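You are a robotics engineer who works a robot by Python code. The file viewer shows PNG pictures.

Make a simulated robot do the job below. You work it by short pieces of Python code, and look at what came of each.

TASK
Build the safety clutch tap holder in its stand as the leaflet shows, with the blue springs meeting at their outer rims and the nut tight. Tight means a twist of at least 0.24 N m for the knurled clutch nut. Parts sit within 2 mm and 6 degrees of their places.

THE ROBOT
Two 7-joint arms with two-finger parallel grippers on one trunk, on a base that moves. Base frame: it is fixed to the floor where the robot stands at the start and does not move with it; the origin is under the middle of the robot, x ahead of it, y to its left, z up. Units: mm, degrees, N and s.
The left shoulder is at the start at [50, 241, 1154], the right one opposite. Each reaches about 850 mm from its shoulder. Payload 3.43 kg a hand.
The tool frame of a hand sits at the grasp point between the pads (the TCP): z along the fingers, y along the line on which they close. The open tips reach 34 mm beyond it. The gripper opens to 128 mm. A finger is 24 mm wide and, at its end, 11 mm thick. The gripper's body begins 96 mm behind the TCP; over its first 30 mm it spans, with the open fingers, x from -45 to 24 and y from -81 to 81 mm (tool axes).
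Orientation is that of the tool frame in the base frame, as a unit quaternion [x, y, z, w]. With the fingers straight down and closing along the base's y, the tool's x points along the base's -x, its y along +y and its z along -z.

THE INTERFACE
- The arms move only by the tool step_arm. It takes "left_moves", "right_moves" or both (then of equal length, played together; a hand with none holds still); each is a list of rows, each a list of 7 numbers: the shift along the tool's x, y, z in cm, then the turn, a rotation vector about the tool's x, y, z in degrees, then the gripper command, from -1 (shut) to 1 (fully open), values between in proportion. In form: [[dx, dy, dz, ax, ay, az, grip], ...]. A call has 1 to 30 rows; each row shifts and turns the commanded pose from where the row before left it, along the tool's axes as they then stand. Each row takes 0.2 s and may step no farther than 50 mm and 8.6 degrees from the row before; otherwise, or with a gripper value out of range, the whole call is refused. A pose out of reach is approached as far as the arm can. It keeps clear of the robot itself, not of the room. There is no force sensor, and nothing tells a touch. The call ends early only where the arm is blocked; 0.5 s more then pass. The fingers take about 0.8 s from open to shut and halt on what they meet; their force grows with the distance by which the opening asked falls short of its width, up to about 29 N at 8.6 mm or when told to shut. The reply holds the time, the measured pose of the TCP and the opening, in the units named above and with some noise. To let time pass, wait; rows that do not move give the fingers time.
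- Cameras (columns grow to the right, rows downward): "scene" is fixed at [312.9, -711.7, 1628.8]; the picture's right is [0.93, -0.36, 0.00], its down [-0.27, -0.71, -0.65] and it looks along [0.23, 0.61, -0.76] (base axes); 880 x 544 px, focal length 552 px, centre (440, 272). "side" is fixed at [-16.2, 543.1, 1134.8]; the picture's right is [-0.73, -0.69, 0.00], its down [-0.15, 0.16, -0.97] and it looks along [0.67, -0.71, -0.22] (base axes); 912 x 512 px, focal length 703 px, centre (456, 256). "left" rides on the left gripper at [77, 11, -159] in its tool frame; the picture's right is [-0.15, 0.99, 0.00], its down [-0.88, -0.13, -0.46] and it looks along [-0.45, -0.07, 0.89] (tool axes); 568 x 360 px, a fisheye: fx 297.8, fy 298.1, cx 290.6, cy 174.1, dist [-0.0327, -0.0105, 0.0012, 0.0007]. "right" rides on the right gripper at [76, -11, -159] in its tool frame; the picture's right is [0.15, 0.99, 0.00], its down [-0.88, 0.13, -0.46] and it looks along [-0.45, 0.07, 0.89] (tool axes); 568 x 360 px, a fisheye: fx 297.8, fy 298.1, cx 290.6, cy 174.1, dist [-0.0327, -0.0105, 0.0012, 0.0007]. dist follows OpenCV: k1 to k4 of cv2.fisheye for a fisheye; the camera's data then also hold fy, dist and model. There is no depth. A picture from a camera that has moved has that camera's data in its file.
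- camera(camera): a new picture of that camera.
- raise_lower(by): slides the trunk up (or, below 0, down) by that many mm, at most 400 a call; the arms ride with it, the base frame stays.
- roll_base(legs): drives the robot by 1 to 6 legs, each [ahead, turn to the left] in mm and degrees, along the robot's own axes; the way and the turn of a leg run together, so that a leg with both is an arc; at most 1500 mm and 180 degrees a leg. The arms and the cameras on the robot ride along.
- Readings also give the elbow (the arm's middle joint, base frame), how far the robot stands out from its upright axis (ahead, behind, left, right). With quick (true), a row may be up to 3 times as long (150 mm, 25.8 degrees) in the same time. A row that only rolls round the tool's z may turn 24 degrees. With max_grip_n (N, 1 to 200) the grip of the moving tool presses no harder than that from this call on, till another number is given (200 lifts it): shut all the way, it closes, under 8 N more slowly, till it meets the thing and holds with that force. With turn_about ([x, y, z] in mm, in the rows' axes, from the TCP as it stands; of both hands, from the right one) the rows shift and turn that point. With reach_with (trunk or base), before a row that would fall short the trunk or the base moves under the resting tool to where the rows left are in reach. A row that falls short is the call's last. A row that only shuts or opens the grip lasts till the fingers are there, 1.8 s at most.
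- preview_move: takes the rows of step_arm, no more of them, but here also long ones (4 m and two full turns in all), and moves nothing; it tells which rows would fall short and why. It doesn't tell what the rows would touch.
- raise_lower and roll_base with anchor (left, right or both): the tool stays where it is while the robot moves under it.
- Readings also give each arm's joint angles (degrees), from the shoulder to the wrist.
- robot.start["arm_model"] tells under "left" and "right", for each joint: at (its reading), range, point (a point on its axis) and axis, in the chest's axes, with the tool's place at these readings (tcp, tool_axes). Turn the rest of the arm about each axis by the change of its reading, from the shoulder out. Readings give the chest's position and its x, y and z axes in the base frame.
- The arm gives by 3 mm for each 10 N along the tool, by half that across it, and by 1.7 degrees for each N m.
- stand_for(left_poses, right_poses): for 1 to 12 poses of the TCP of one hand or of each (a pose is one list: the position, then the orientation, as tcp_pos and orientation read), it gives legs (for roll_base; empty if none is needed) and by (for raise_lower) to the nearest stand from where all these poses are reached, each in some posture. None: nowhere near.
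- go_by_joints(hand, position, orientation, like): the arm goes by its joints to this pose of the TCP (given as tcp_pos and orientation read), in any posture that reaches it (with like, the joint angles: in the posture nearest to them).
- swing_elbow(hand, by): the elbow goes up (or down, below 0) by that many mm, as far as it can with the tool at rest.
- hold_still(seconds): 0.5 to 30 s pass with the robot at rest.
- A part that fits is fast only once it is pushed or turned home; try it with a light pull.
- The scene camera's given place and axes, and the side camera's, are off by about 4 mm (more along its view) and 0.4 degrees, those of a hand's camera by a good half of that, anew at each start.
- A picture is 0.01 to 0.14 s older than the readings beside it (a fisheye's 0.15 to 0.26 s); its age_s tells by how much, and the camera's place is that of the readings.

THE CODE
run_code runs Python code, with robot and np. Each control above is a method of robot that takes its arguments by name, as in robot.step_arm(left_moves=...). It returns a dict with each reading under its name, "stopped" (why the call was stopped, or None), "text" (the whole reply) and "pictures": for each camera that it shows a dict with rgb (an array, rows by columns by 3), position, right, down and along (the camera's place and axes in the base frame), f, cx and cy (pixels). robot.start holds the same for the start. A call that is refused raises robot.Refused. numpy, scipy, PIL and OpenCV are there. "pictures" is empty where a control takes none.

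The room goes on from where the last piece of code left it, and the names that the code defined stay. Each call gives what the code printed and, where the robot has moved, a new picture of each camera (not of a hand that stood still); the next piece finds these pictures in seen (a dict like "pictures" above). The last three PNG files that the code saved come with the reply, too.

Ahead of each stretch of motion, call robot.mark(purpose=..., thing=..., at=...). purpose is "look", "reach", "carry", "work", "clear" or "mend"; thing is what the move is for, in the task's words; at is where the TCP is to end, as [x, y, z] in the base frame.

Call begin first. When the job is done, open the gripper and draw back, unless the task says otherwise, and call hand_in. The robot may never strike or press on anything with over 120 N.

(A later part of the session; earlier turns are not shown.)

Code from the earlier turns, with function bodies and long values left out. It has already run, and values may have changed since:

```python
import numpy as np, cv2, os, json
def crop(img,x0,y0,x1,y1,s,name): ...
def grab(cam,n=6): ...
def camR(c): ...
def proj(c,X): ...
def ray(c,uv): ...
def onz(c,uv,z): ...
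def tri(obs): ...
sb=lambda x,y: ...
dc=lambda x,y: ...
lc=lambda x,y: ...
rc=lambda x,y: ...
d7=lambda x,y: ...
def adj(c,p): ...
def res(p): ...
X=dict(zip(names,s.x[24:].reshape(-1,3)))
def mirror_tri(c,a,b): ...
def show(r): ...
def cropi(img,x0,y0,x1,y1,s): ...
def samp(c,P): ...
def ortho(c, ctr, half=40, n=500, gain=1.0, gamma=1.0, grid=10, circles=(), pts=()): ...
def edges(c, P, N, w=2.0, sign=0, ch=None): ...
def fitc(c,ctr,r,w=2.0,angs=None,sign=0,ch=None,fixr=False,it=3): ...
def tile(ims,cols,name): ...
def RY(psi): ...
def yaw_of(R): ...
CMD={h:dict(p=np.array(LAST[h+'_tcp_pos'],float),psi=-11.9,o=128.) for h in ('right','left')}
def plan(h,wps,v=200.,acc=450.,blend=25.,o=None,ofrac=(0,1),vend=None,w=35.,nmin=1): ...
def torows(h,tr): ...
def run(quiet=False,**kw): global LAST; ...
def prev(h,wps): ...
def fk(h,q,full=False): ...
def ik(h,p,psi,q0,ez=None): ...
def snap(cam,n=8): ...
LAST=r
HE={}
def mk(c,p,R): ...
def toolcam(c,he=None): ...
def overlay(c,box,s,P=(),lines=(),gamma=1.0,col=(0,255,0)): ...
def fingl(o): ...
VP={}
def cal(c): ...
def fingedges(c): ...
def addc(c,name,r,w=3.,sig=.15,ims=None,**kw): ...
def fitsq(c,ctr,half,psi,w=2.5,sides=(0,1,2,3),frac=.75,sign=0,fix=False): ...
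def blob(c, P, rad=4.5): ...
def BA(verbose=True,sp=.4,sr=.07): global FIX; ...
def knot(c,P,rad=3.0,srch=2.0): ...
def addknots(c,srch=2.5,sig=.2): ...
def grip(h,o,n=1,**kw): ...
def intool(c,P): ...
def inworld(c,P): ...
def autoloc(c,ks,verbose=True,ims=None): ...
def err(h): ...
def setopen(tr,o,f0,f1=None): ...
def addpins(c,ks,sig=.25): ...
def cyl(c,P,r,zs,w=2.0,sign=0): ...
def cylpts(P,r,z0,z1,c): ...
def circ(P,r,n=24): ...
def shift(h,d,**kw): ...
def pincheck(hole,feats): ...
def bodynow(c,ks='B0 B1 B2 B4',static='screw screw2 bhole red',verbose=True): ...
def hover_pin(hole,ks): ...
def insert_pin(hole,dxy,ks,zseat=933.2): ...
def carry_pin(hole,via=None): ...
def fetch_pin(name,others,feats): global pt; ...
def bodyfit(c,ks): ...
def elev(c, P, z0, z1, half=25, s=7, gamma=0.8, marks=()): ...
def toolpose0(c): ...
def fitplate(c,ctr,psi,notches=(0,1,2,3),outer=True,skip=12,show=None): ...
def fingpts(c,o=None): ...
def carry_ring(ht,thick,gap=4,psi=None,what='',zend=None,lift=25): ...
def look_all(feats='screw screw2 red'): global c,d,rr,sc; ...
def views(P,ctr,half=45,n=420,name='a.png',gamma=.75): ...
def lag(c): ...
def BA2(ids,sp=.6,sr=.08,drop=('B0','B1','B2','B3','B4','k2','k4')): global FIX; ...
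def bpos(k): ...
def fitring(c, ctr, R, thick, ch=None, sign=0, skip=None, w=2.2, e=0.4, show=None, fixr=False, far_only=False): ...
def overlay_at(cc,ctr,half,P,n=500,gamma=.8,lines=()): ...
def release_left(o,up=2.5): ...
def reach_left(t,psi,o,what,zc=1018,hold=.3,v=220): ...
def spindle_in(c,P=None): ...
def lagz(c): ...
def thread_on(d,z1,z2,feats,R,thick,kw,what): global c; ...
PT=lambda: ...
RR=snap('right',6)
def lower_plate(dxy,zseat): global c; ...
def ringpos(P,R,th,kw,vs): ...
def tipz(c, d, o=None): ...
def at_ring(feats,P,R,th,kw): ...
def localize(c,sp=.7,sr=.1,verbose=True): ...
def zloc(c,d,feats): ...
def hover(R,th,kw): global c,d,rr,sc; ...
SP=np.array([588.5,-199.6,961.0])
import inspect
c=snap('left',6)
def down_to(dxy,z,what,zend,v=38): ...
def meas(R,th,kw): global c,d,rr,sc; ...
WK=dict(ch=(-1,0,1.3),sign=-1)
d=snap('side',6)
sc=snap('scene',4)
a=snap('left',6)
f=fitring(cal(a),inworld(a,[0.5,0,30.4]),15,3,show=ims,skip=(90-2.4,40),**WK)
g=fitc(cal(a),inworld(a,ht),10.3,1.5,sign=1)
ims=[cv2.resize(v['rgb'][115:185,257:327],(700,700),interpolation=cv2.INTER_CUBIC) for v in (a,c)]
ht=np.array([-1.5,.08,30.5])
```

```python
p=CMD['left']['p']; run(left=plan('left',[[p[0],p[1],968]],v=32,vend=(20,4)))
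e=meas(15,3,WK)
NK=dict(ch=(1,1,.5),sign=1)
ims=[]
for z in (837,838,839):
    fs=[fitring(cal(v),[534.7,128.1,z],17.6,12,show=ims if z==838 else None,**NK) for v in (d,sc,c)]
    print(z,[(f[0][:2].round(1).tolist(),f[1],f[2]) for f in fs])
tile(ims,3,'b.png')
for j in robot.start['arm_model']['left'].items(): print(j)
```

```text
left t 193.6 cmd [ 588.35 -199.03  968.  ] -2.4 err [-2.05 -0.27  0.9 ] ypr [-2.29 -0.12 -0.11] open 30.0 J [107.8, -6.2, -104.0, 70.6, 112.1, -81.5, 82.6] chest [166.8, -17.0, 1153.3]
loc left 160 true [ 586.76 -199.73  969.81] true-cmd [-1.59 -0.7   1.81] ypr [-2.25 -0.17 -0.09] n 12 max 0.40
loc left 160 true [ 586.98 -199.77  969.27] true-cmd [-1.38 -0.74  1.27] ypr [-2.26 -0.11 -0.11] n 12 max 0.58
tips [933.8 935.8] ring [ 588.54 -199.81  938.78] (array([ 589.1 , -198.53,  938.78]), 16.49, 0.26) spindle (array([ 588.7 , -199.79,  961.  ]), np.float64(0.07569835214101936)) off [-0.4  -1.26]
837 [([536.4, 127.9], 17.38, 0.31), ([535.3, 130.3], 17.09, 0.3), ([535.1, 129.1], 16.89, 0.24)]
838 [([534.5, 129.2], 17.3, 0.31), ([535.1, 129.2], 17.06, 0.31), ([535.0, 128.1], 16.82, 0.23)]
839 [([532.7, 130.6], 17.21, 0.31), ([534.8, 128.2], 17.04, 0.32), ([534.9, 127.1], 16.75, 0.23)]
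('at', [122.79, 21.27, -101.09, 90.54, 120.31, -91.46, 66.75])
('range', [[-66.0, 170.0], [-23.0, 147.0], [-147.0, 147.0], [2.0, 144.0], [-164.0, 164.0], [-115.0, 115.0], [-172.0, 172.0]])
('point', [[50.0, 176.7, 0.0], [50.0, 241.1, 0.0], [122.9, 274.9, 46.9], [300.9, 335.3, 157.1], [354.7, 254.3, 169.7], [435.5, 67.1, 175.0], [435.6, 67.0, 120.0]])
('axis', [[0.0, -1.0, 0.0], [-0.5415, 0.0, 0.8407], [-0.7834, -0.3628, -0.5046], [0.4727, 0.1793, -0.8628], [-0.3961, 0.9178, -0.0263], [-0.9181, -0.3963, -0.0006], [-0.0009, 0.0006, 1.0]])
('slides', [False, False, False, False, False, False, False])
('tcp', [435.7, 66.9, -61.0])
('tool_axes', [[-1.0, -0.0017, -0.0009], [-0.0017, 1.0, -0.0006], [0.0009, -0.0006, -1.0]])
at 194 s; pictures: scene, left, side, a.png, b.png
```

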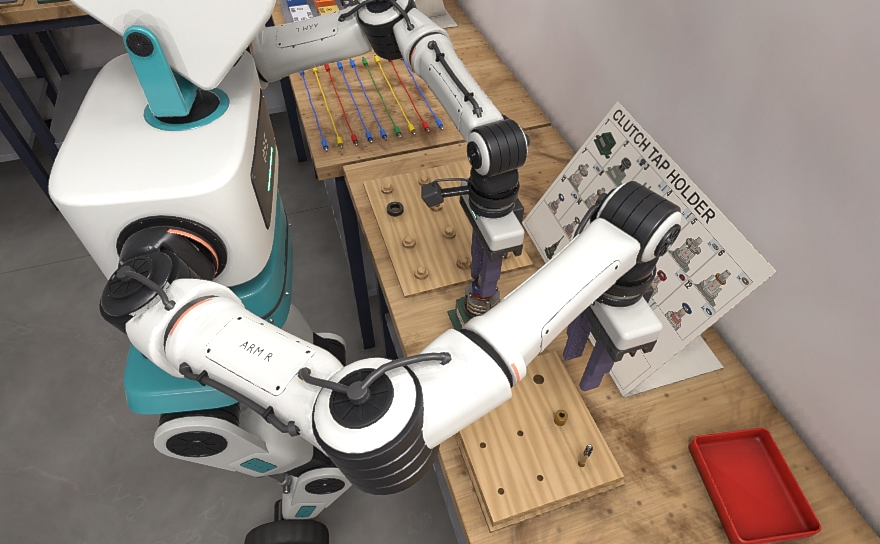

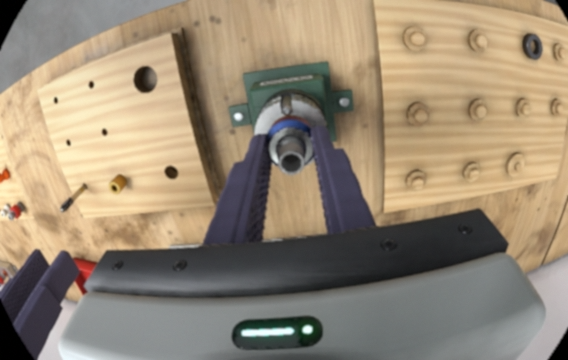

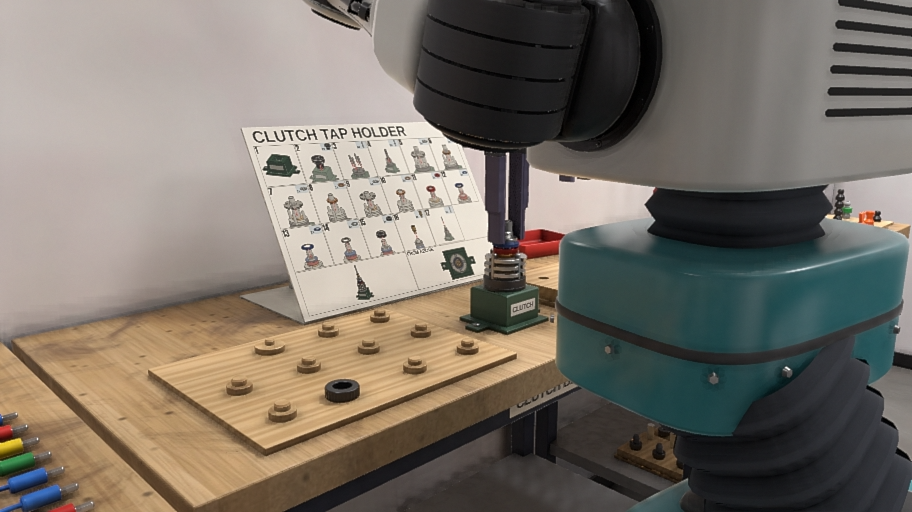

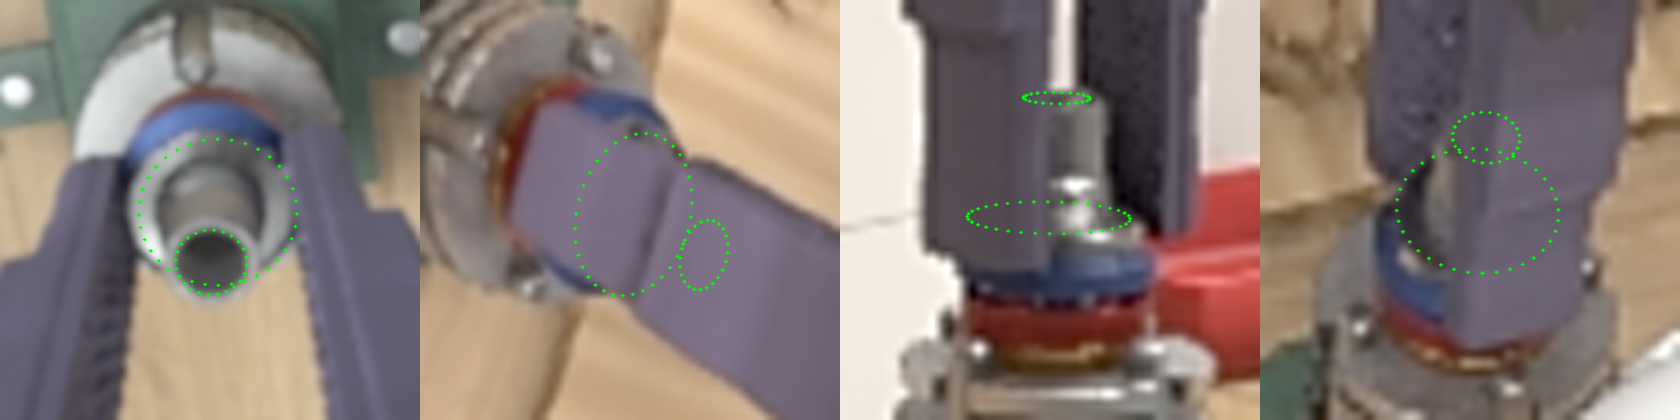

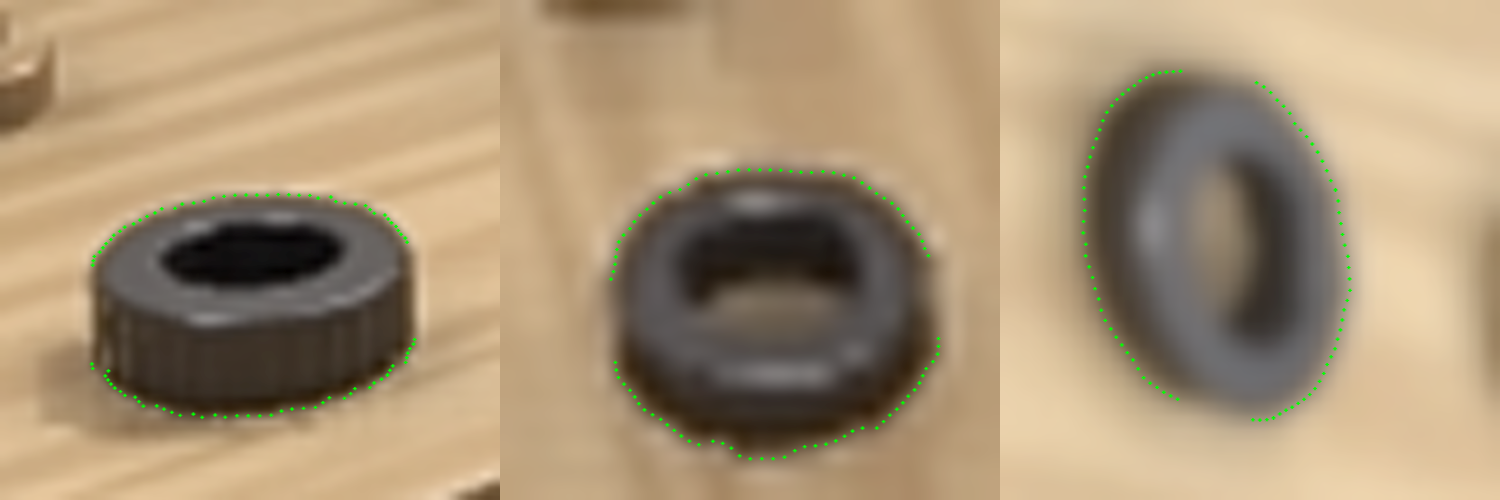

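```python
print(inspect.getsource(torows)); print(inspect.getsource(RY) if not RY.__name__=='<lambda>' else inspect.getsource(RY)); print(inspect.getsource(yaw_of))
prev('left',[[588,-199,1018,-2.4],[575,-125,1018,20],[535,129,910,78],[535,129,861,78],[535,129,910,78],[580,-120,1005,78],[588,-199,1000,78],[588,-199,970,78]]+[[588,-199,969,ps] for ps in (0,-80,-160,-210,-250)])
```

```text
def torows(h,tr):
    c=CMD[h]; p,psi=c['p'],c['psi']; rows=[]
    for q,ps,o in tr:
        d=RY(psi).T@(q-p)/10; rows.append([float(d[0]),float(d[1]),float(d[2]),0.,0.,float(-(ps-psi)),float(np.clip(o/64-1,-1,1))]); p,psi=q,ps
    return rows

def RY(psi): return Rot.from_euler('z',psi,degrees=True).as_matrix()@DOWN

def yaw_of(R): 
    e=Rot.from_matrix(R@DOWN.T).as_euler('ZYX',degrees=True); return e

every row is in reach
at 194 s; pictures: scene, side
```

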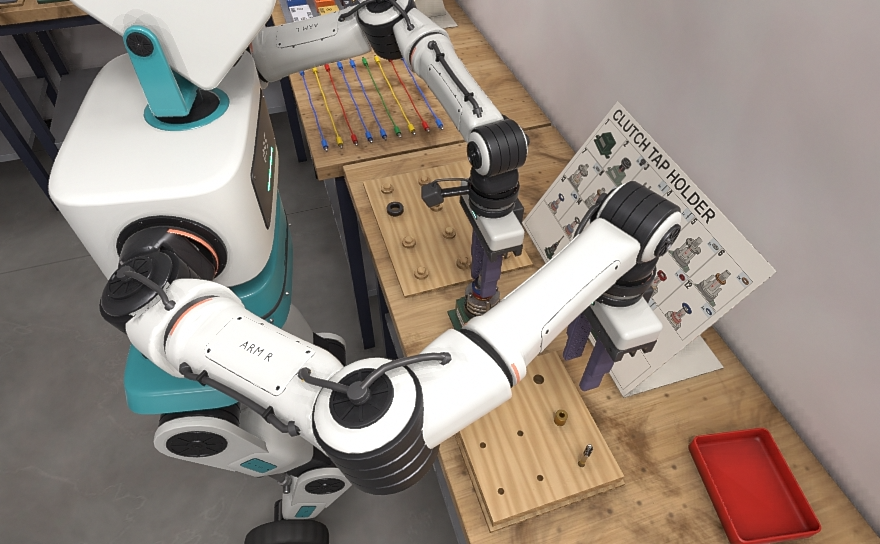

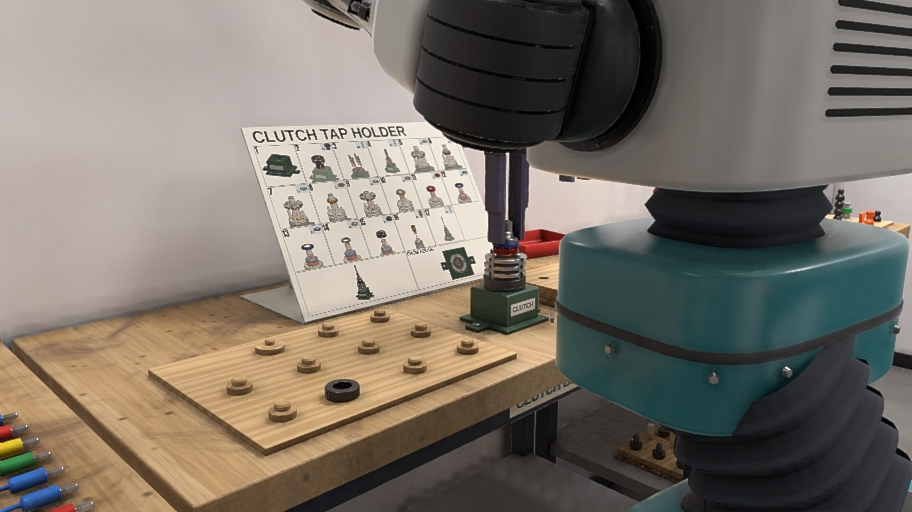

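```python
robot.mark(purpose='clear',thing='grey washer',at=[588,-199,1010])
release_left(47,2)
Pk=np.array([535.0,128.9,837.7])
reach_left([536.4,129.3,861.6],70,47,'knurled clutch nut')
a=snap('left',6); d=snap('side',6); sc=snap('scene',4); rr=snap('right',5); VP[rr['id']]=VP[RR['id']]; autoloc(rr,'screw shole ph2 ph4',False)
VP[a['id']]=toolpose0(a); ims=[]
f=fitring(cal(a),inworld(a,[0,0,23.7]),17.3,12,show=ims,w=3,**NK); print(f,intool(a,f[0]))
g=fitc(cal(a),f[0],10,2,sign=1,angs=np.arange(-20,160,6)+0); print('bore',intool(a,g[0]),g[1:3])
ims.append(overlay_at(cal(d),Pk,42,circ(Pk,17.3,36),lines=fingpts(a),n=500))
ims+=[overlay_at(cal(v),[588.5,-200,925],45,PT(),n=500) for v in (rr,)]
tile(ims,3,'a.png')
tile([elev(cal(d),SP,880,965,half=35,s=9)],1,'b.png')
```

```text
left t 198.6 cmd [536.4 129.3 861.6] 70.0 err [-0.9 -1.2 -1. ] ypr [69.89  0.07 -0.09] open 46.9 J [109.5, 54.1, -124.7, 131.7, 86.1, -68.6, 156.6] chest [166.4, -17.6, 1154.6]
(array([535.23, 128.79, 837.73]), 17.12, 0.15) [ 1.04  0.5  23.7 ]
bore [ 2.31  0.7  23.7 ] (np.float64(11.025958299022065), np.float64(0.3009815292037615))
at 199 s; pictures: scene, left, side, a.png, b.png
```

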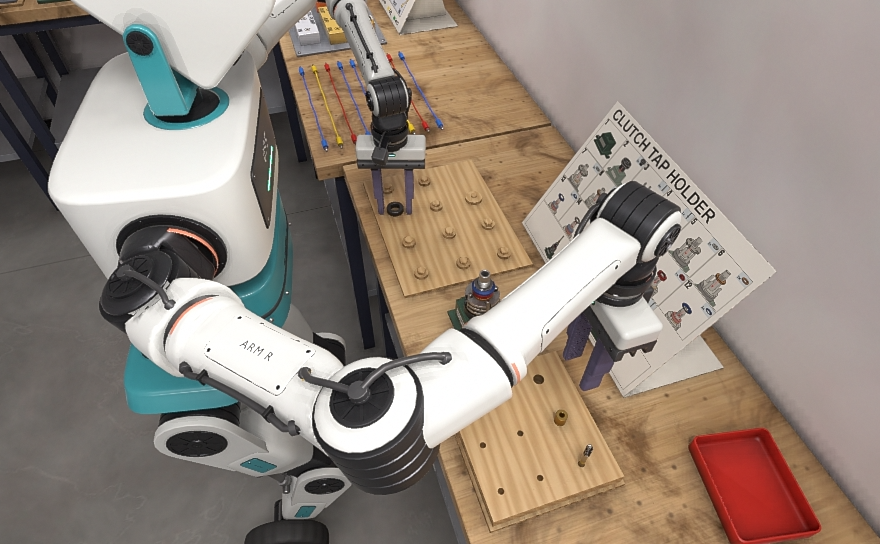

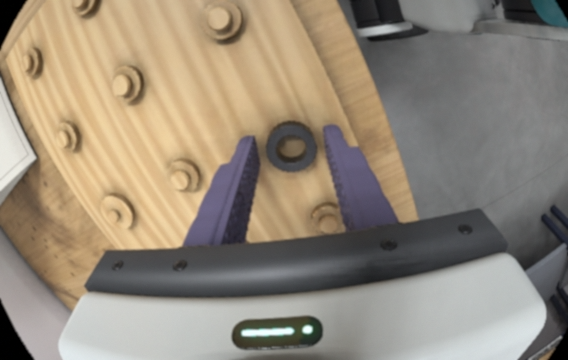

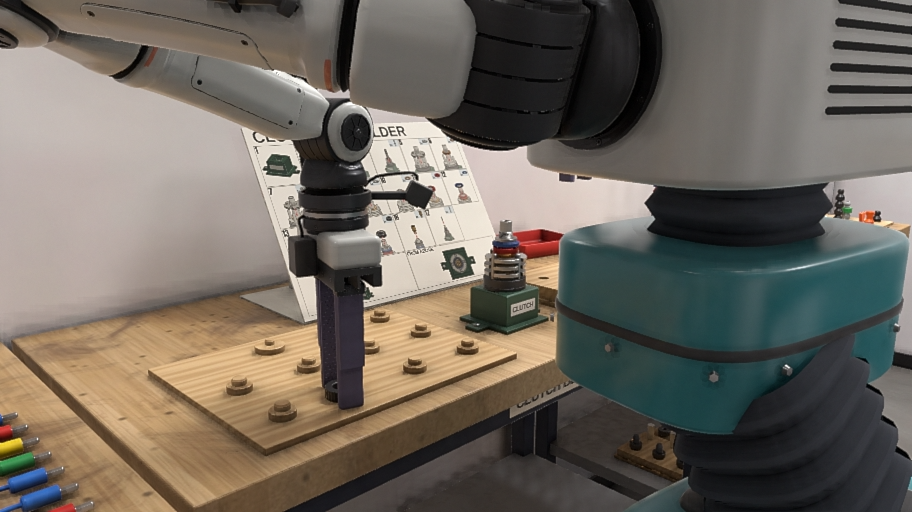

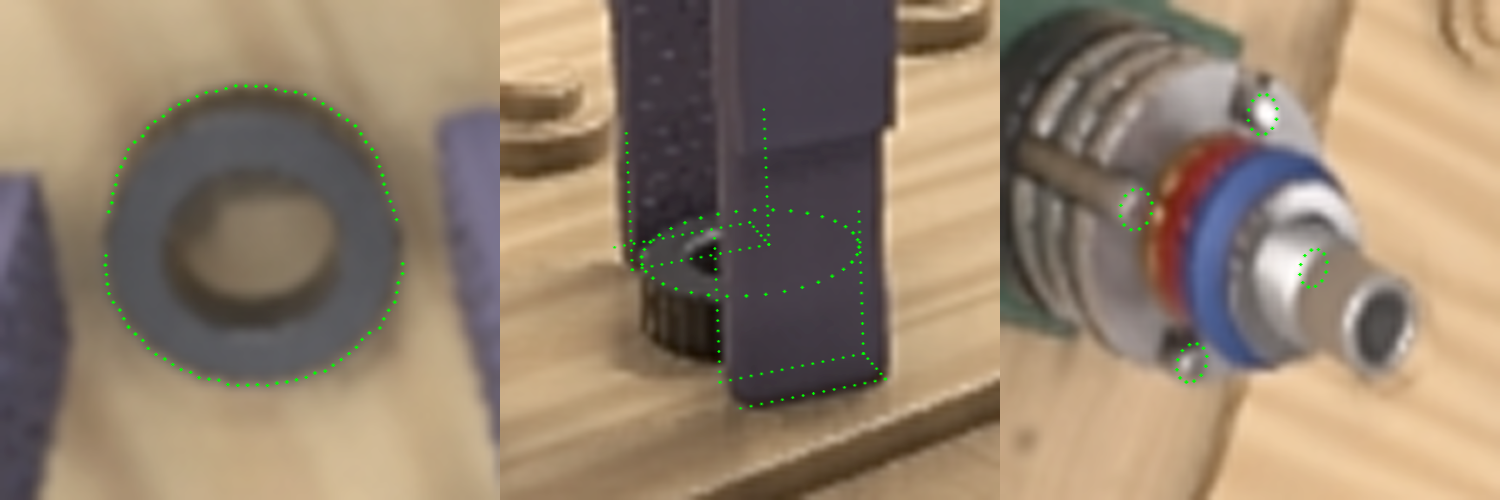

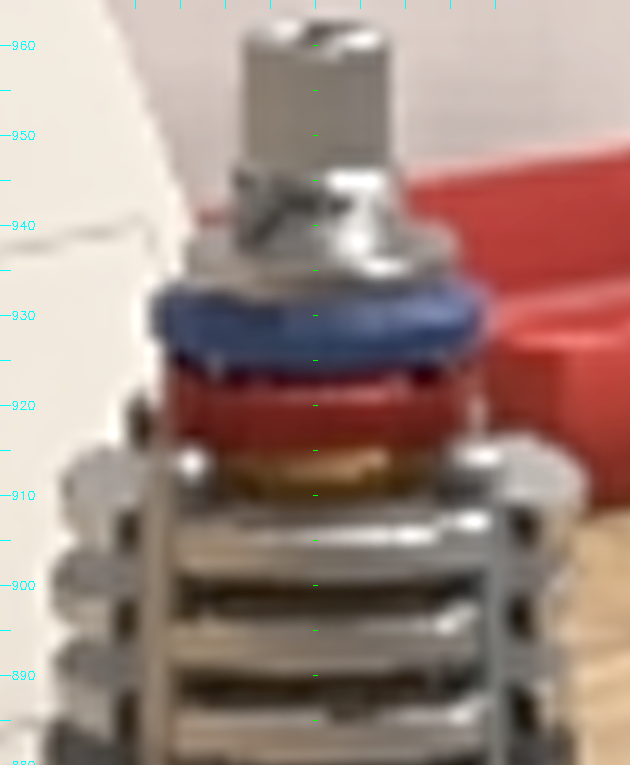

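```python
P=inworld(a,[1.04,.5,23.7])
im1=overlay_at(cal(a),P,45,circ(P,17.3,36)+circ(P,9.8,24),lines=fingpts(a),n=800,gamma=.7)
im2=overlay_at(cal(sc),Pk,45,circ(Pk,17.3,36),lines=fingpts(a),n=800,gamma=.7)
tile([im1,im2],2,'a.png'); print(VP[a['id']][0],HE['left'][0])
```

```text
[536.05 129.61 861.43] [  76.15   10.73 -162.09]
at 199 s; pictures: a.png
```

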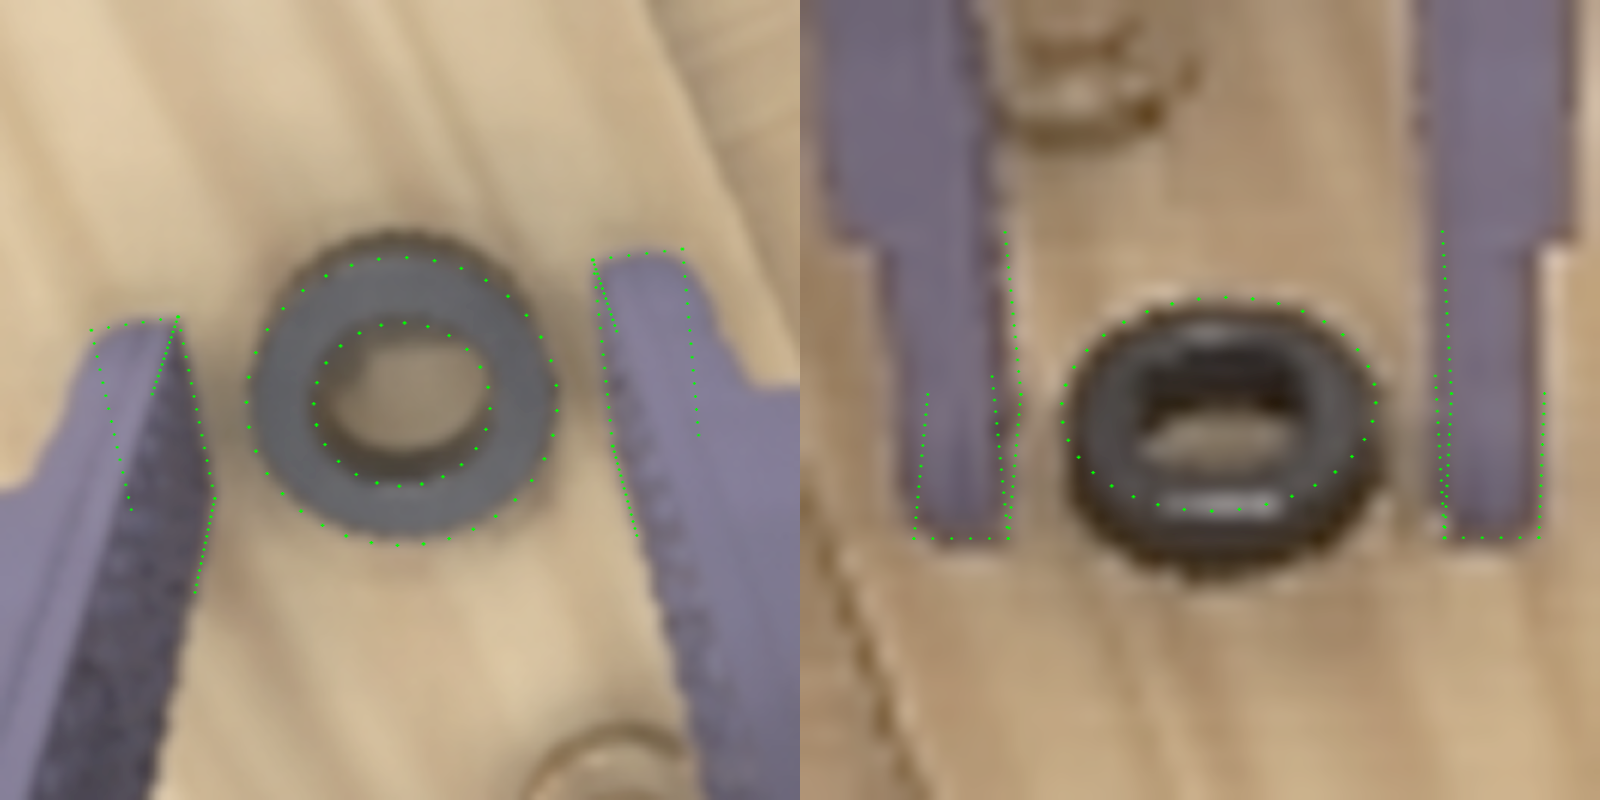

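```python
p=CMD['left']['p']+RY(70)@np.array([1.1,.3,0])
run(left=[(p,70,42),(p,70,42),(p,70,0)])
a=snap('left',6); VP[a['id']]=toolpose0(a); ims=[]
f=fitring(cal(a),inworld(a,[0,0,23.2]),17.2,12,show=ims,skip=(160,40),**NK); ht=intool(a,f[0]); print(f,ht)
tile(ims,1,'b.png')
if abs(LAST['left_opening']-33.5)<2:
    ht[1]=.08
    carry_ring(ht,12,gap=5.5,what='knurled clutch nut',zend=982)
    c=snap('left',6); d=snap('side',4); sc=snap('scene',3); rr=snap('right',5); VP[rr['id']]=VP[RR['id']]; autoloc(rr,'screw shole ph2 ph4',False)
    VP[c['id']]=toolpose0(c); P0=inworld(c,ht); print(P0)
    views(circ(P0,17.3,36)+circ(SP,6.1),P0,half=40,n=420)
```

```text
left t 199.7 cmd [535.74 128.37 861.6 ] 70.0 err [-1.74 -1.37  0.1 ] ypr [69.89  0.07 -0.09] open 34.0 J [109.5, 53.9, -124.5, 131.7, 86.3, -68.7, 156.9] chest [166.4, -17.6, 1154.6]
(array([535.58, 129.6 , 839.  ]), 17.32, 0.14) [-0.92  0.14 23.2 ]
left t 202.7 cmd [ 588.26 -200.49 1001.7 ] 70.0 err [-0.86  0.29  1.3 ] ypr [69.89  0.07 -0.09] open 34.0 J [111.3, -6.6, -103.0, 68.8, 115.4, -84.1, 153.4] chest [166.4, -17.5, 1154.6]
[ 588.21 -198.71  979.4 ]
at 203 s; pictures: scene, left, side, b.png, a.png
```

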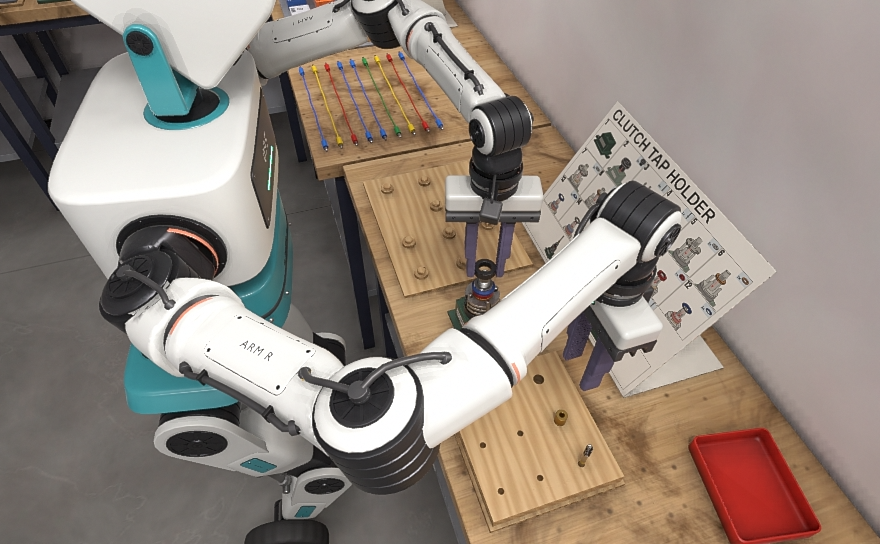

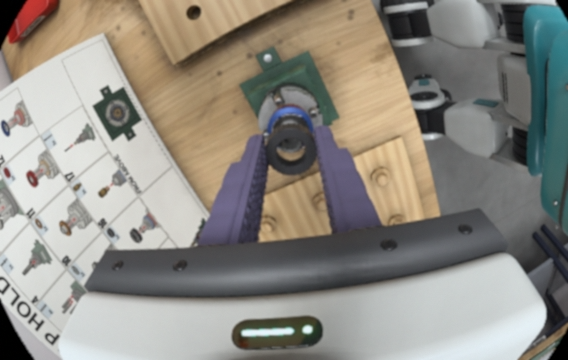

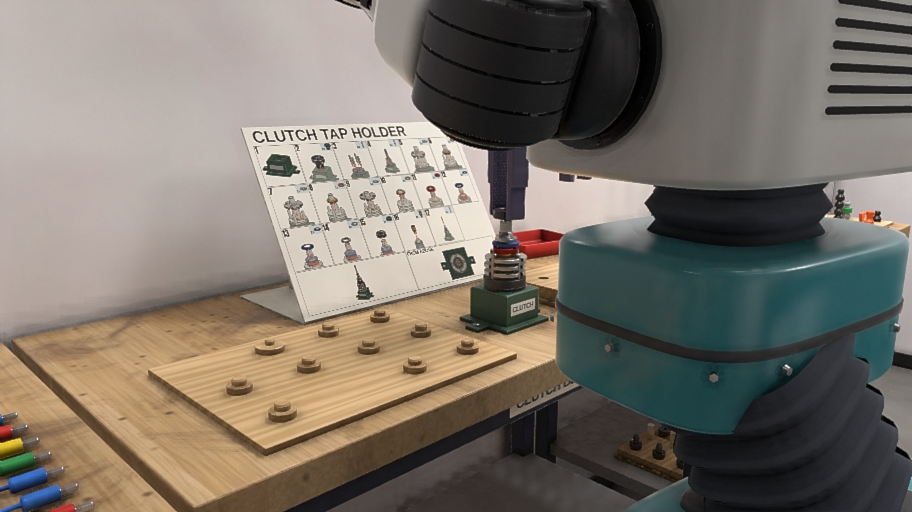

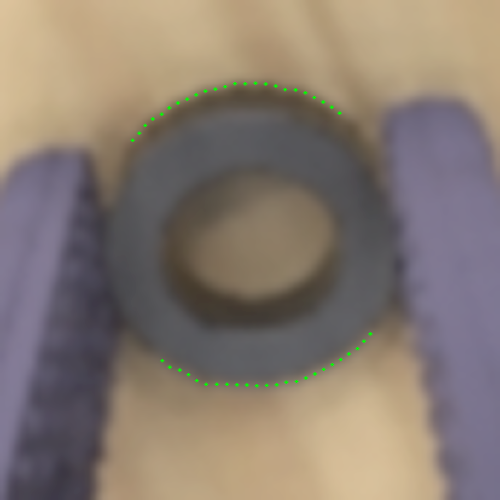

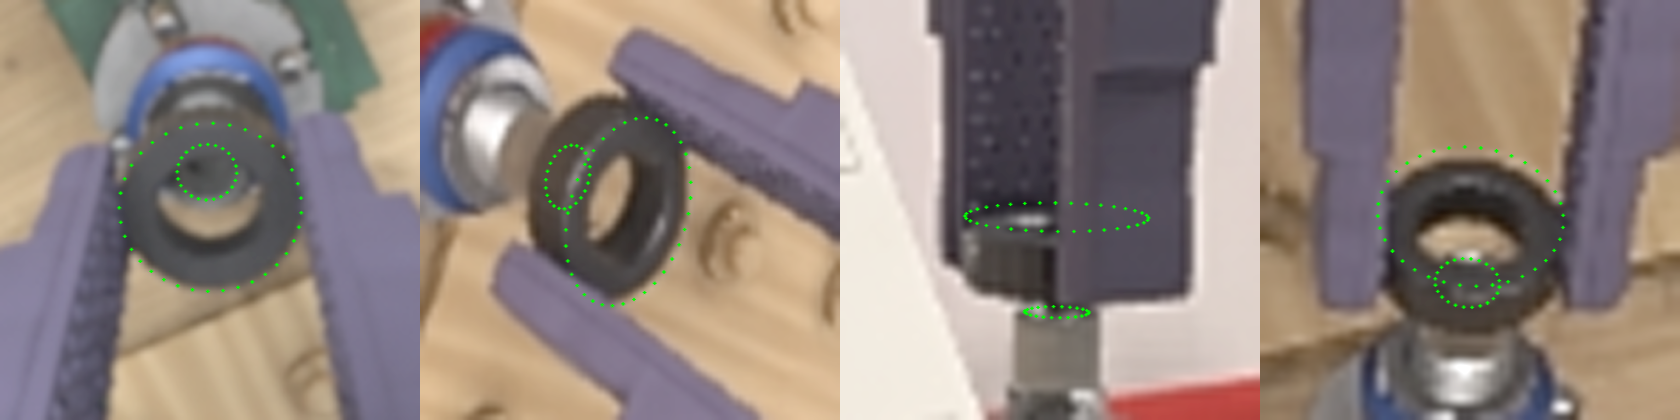

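```python
for k in ('screw','shole','plateC','brC','red','bhole','washer','blueNear'):
    print(k,proj(cal(c),X[k]).round(0))
LF70='screw shole red'
autoloc(c,LF70); P0=inworld(c,ht); print(P0)
ims=[]
for z in (976.5,977.5,978.5):
    fs=[fitring(cal(v),[587.5,-199.5,z],17.3,12,show=ims if z==977.5 else None,skip=(160,40),ch=(1,1,1),sign=1) for v in (rr,sc,c)]
    print(z,[(f[0][:2].round(1).tolist(),f[1],f[2]) for f in fs])
tile(ims,3,'b.png')
views(circ(P0,17.3,36)+circ(SP,6.1),P0,half=40,n=420)
```

```text
screw [268.  57.]
shole [193.  11.]
plateC [399. 227.]
brC [324. 206.]
red [384. 181.]
bhole [285. -36.]
washer [266. 229.]
blueNear [345. 249.]
loc left 165 true [ 587.26 -199.88 1004.55] true-cmd [-1.    0.61  2.85] ypr [69.84 -0.01  0.03] n 6 max 0.98
[ 587.49 -198.99  981.35]
976.5 [([588.1, -196.0], 17.56, 0.1), ([588.5, -198.6], 17.23, 0.21), ([588.1, -197.1], 17.58, 0.07)]
977.5 [([588.2, -197.3], 17.4, 0.15), ([588.1, -199.4], 17.19, 0.21), ([587.9, -197.4], 17.48, 0.08)]
978.5 [([588.0, -198.4], 17.29, 0.15), ([587.7, -200.2], 17.16, 0.19), ([587.7, -197.8], 17.38, 0.08)]
at 203 s; pictures: b.png, a.png
```

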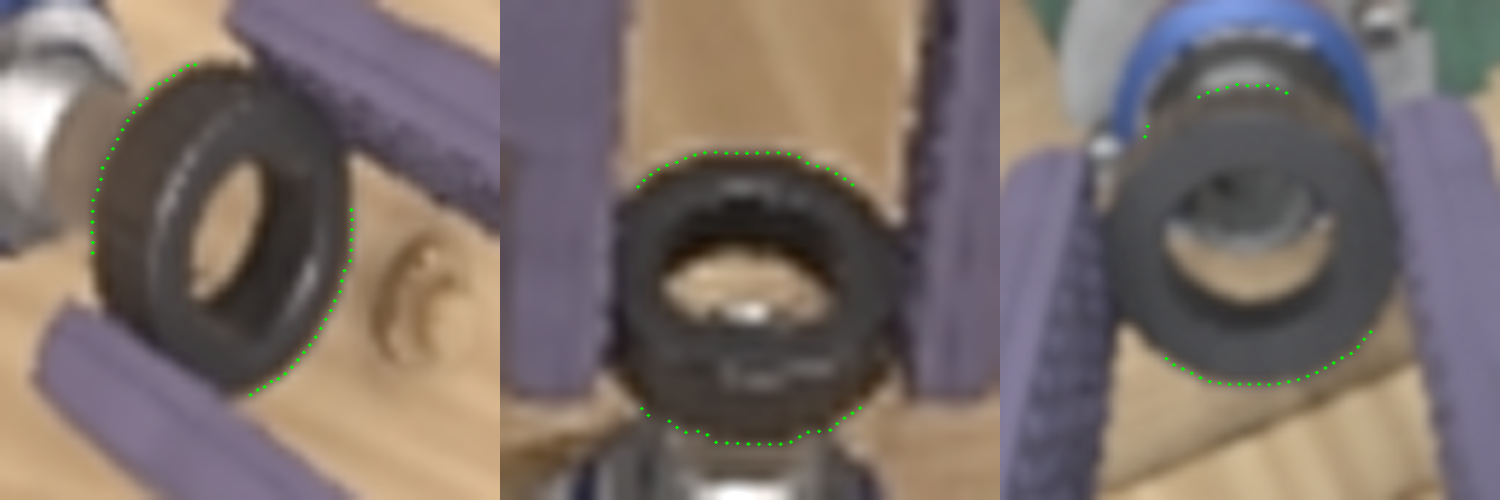

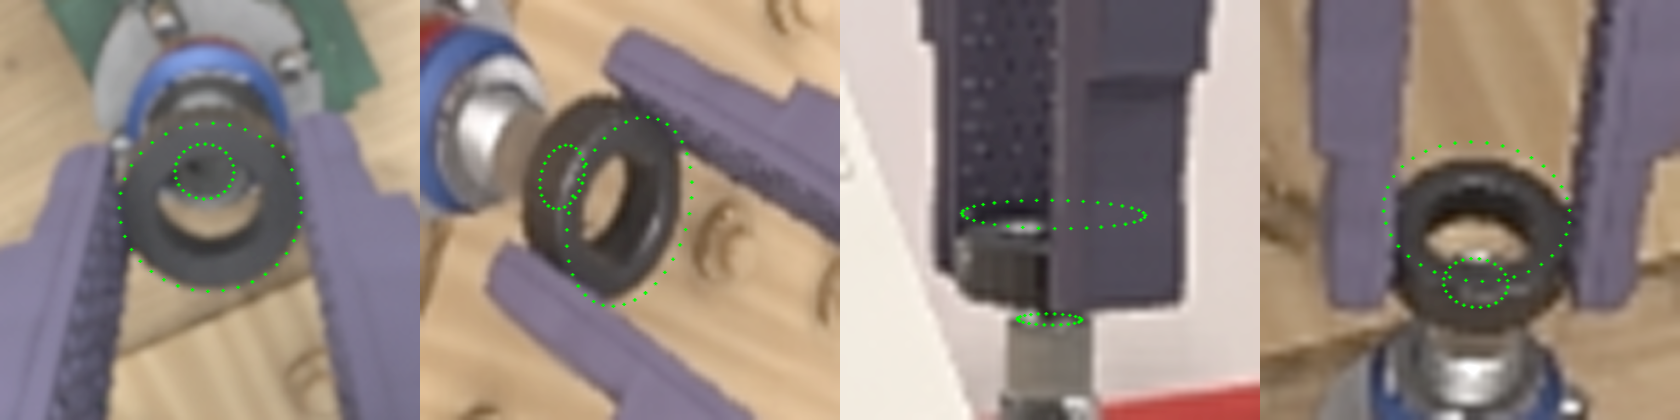

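```python
down_to([0.9,0.1],984.5,'knurled clutch nut',972,v=32)
def nutlook(name='a.png',z=None,loc=None):
    global c,d,sc,rr
    c=snap('left',6); d=snap('side',5); sc=snap('scene',3); rr=snap('right',5); VP[rr['id']]=VP[RR['id']]; autoloc(rr,'screw shole ph2 ph4',False)
    VP[c['id']]=toolpose0(c)
    ims=[cv2.resize(c['rgb'][105:195,247:337],(560,560),interpolation=cv2.INTER_CUBIC)]
    ims[0]=(255*(ims[0]/255.)**.7).astype(np.uint8)
    ims.append(overlay_at(cal(rr),[588.5,-200,938],42,PT()+circ(SP,6.1),n=560))
    ims.append(cv2.resize(elev(cal(d),SP,905,975,half=35,s=8,gamma=.7),(560,560)))
    tile(ims,3,name)
nutlook()
P0=inworld(c,ht); zs=ht[2]-(961-(984.5-.8-ht[2]))
s=fitc(cal(c),inworld(c,[ht[0],0,zs]),6.1,2.5,sign=1,fixr=True); print('spindle in tool',intool(c,s[0]),s[2],'nut',ht)
f=fitring(cal(c),P0,17.3,12,skip=(160,40),far_only=True,fixr=True,ch=(1,1,1),sign=1); print(intool(c,f[0]),f)
```

```text
left t 203.8 cmd [ 589.16 -200.39  984.5 ] 70.0 err [-1.76 -0.61  0.6 ] ypr [69.89  0.07 -0.09] open 34.0 J [109.5, -6.8, -104.0, 69.3, 114.0, -82.5, 153.8] chest [166.4, -17.6, 1154.6]
spindle in tool [-0.1   0.32 22.7 ] 0.18307556860539326 nut [-0.92  0.08 23.2 ]
[-0.68  0.36 23.2 ] (array([ 588.1 , -199.47,  961.48]), 17.3, 0.09)
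at 204 s; pictures: scene, left, side, a.png
```

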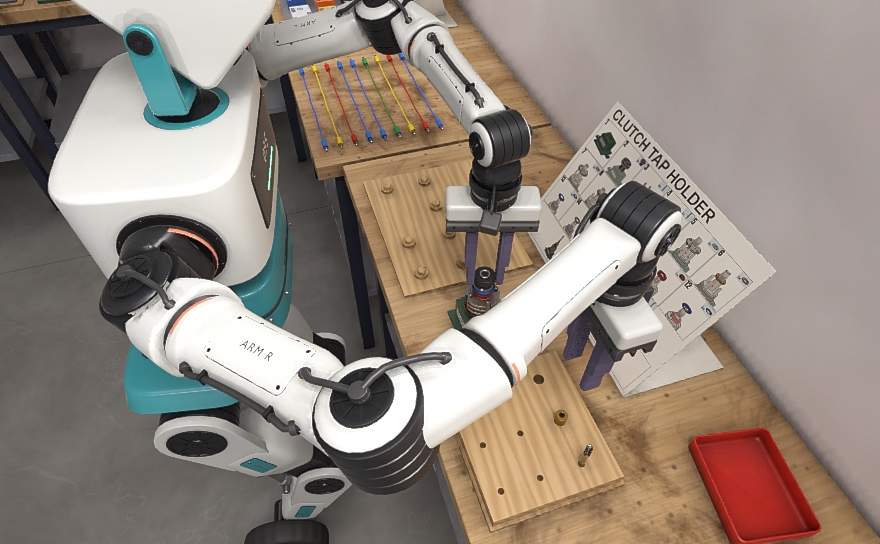

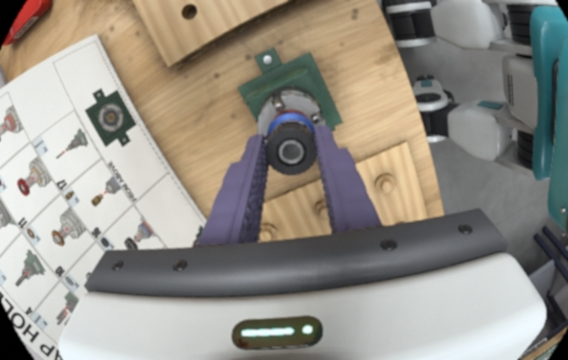

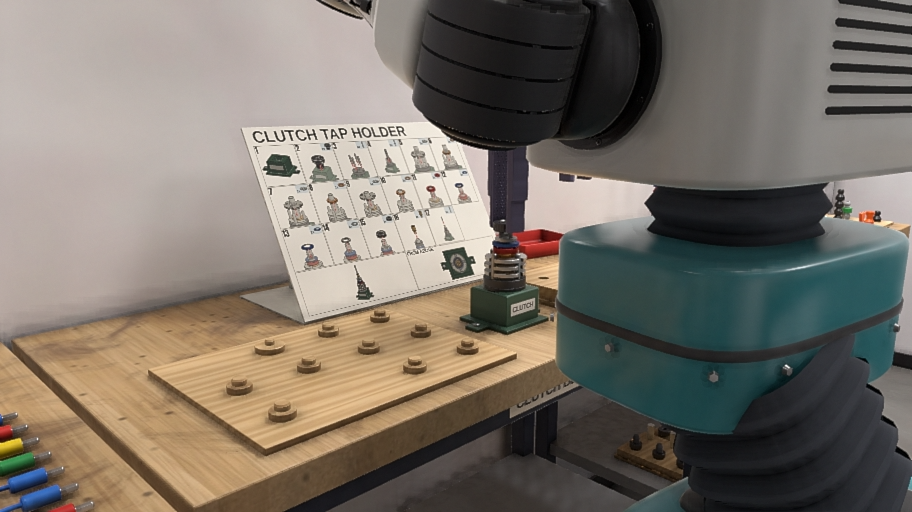

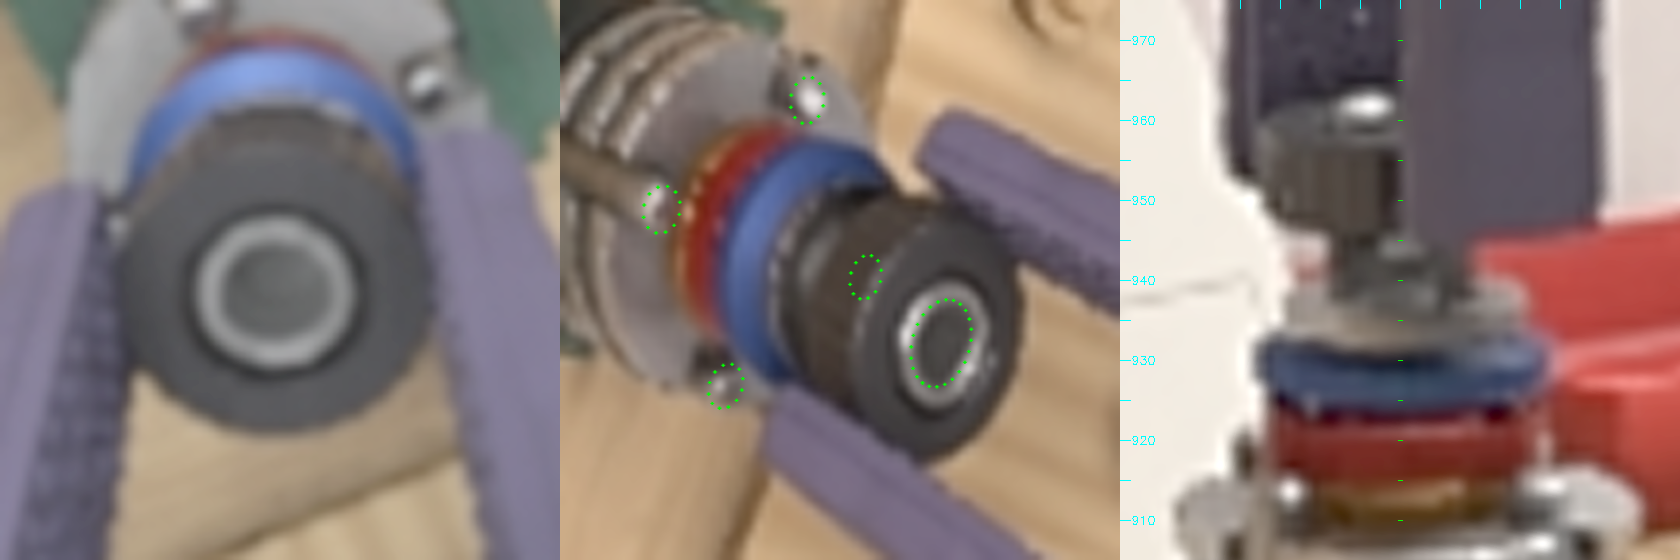

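```python
hn=np.array([-.7,.1,0]); AX=(CMD['left']['p']+RY(70)@hn)[:2]
def helix(ps1,z1,step=8.4,hn_=None,o=0,ramp=True):
    h_=hn if hn_ is None else hn_; ps0=CMD['left']['psi']; z0=CMD['left']['p'][2]; n=int(np.ceil(abs(ps1-ps0)/step)); tr=[]
    for i in range(1,n+1):
        ps=ps0+(ps1-ps0)*i/n; p=np.r_[AX,z0+(z1-z0)*i/n]-RY(ps)@h_; tr.append((p,ps,o))
    return tr
robot.mark(purpose='work',thing='knurled clutch nut',at=[589,-200,973])
p=CMD['left']['p']
tr=[(p+[0,0,-2.],70,0),(p+[0,0,-3.8],70,0)]
sv=dict(CMD['left']); CMD['left'].update(p=tr[-1][0]); tr+=helix(-110,979.5); CMD['left'].update(sv)
run(left=tr)
nutlook()
```

```text
left t 209.0 cmd [ 589.45 -199.    979.5 ] -110.0 err [-2.05 -1.    1.6 ] ypr [-110.11    0.25    0.04] open 34.0 J [100.6, -5.5, -92.6, 69.4, 101.1, -90.7, -23.6] chest [166.1, -17.2, 1154.9]
at 209 s; pictures: scene, left, side, a.png
```

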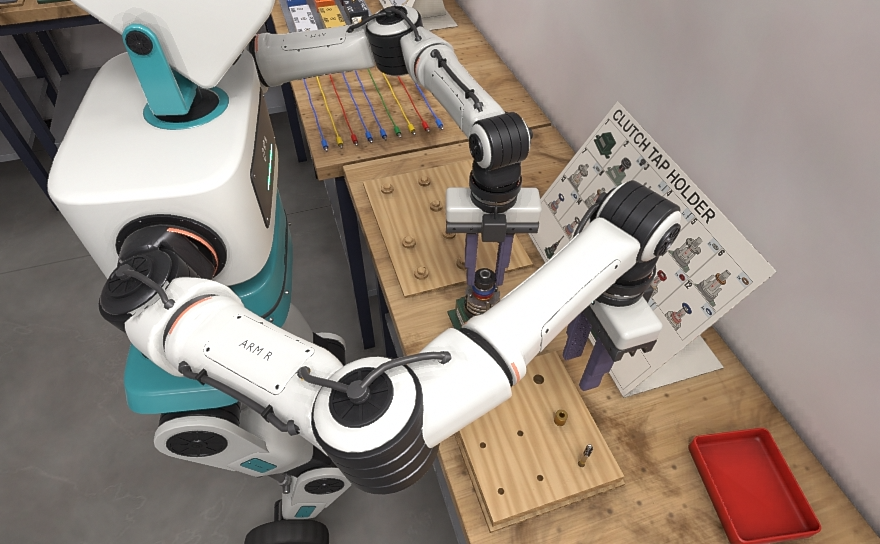

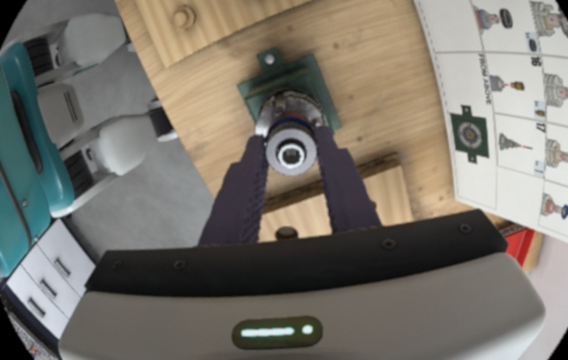

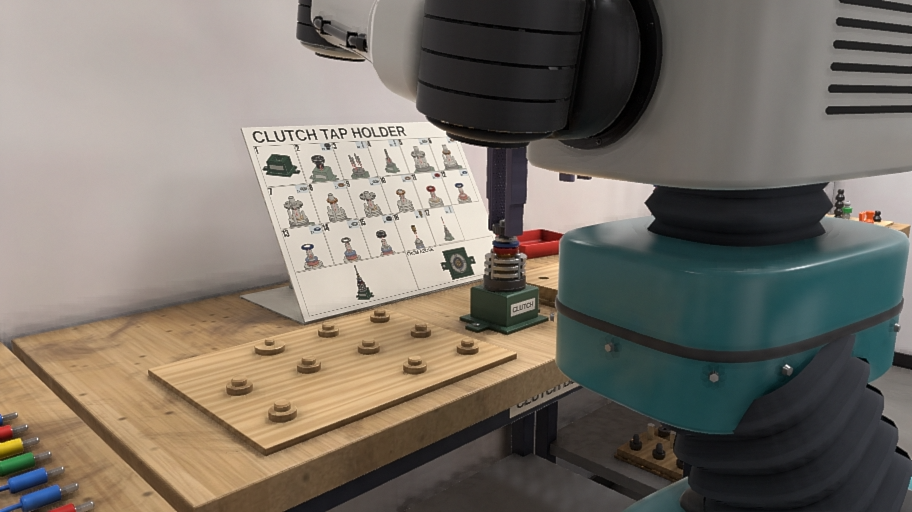

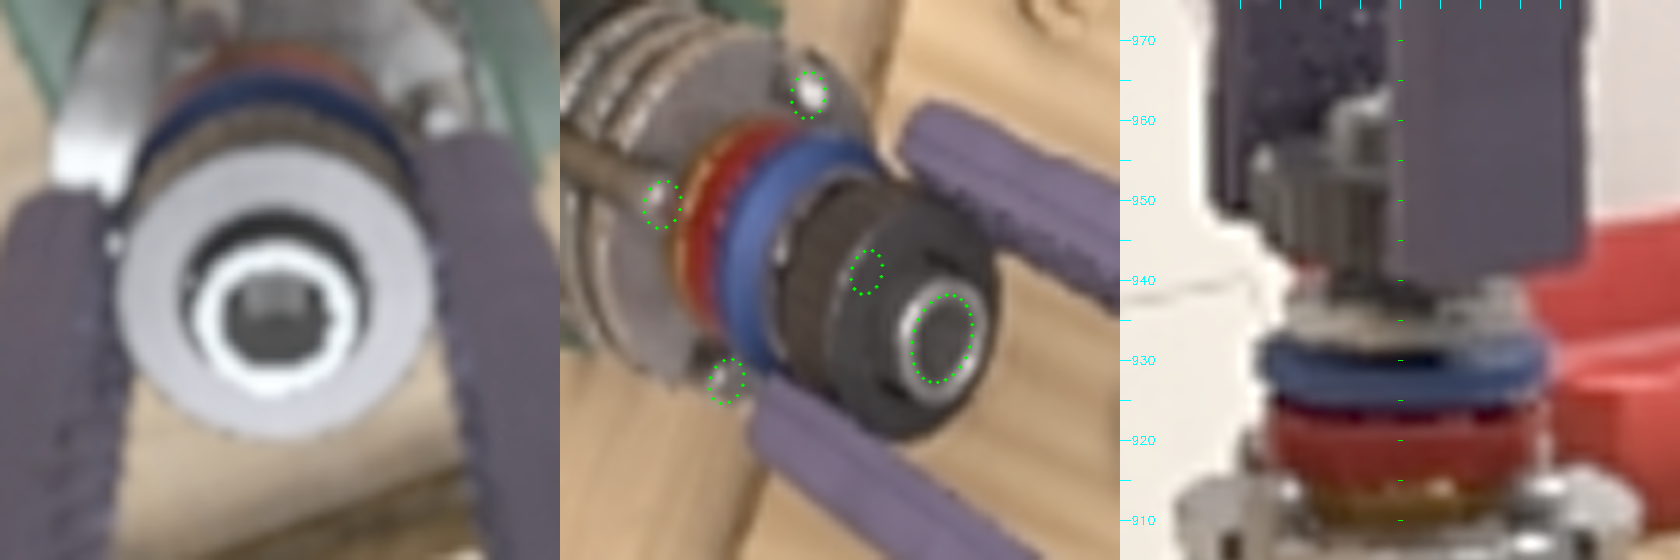

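```python
def nutz(z0,show=None):
    s=fitc(cal(rr),SP,6.1,2.0,sign=1,fixr=True)[0]; ps=CMD['left']['psi']
    # far silhouette of the nut's top edge in the right camera, nut on the spindle's axis
    v=s-cal(rr)['position']; va=np.degrees(np.arctan2(v[1],v[0])); an=np.radians(np.arange(va-45,va+45.1,3)); N=np.stack([np.cos(an),np.sin(an),0*an],-1); z=z0
    for it in range(3):
        P=np.r_[s[:2],z-.4]+17.3*N; t,g=edges(cal(rr),P,np.tile([0,0,1.],(len(an),1)),3 if it==0 else 1.2,1,(1,1,.5)); k=g>.4*np.median(g); z+=np.median(t[k])
    return s[:2].round(2),round(z,2),round(np.std(t[k]),2)
print('before',nutz(955.5))
run(left=helix(-250,978.0))
nutlook(); print('after',nutz(954.5))
```

```text
before (array([ 588.5 , -199.56]), np.float64(955.85), np.float64(0.2))
left t 212.8 cmd [ 589.64 -200.32  978.  ] -250.0 err [-1.44 -1.08  3.4 ] ypr [109.95  -0.16  -0.03] open 34.0 J [96.7, -5.7, -87.6, 69.0, 95.6, -94.1, -163.2] chest [165.9, -16.8, 1156.6]
after (array([ 588.63, -199.48]), np.float64(955.4), np.float64(0.17))
at 213 s; pictures: scene, left, side, a.png
```

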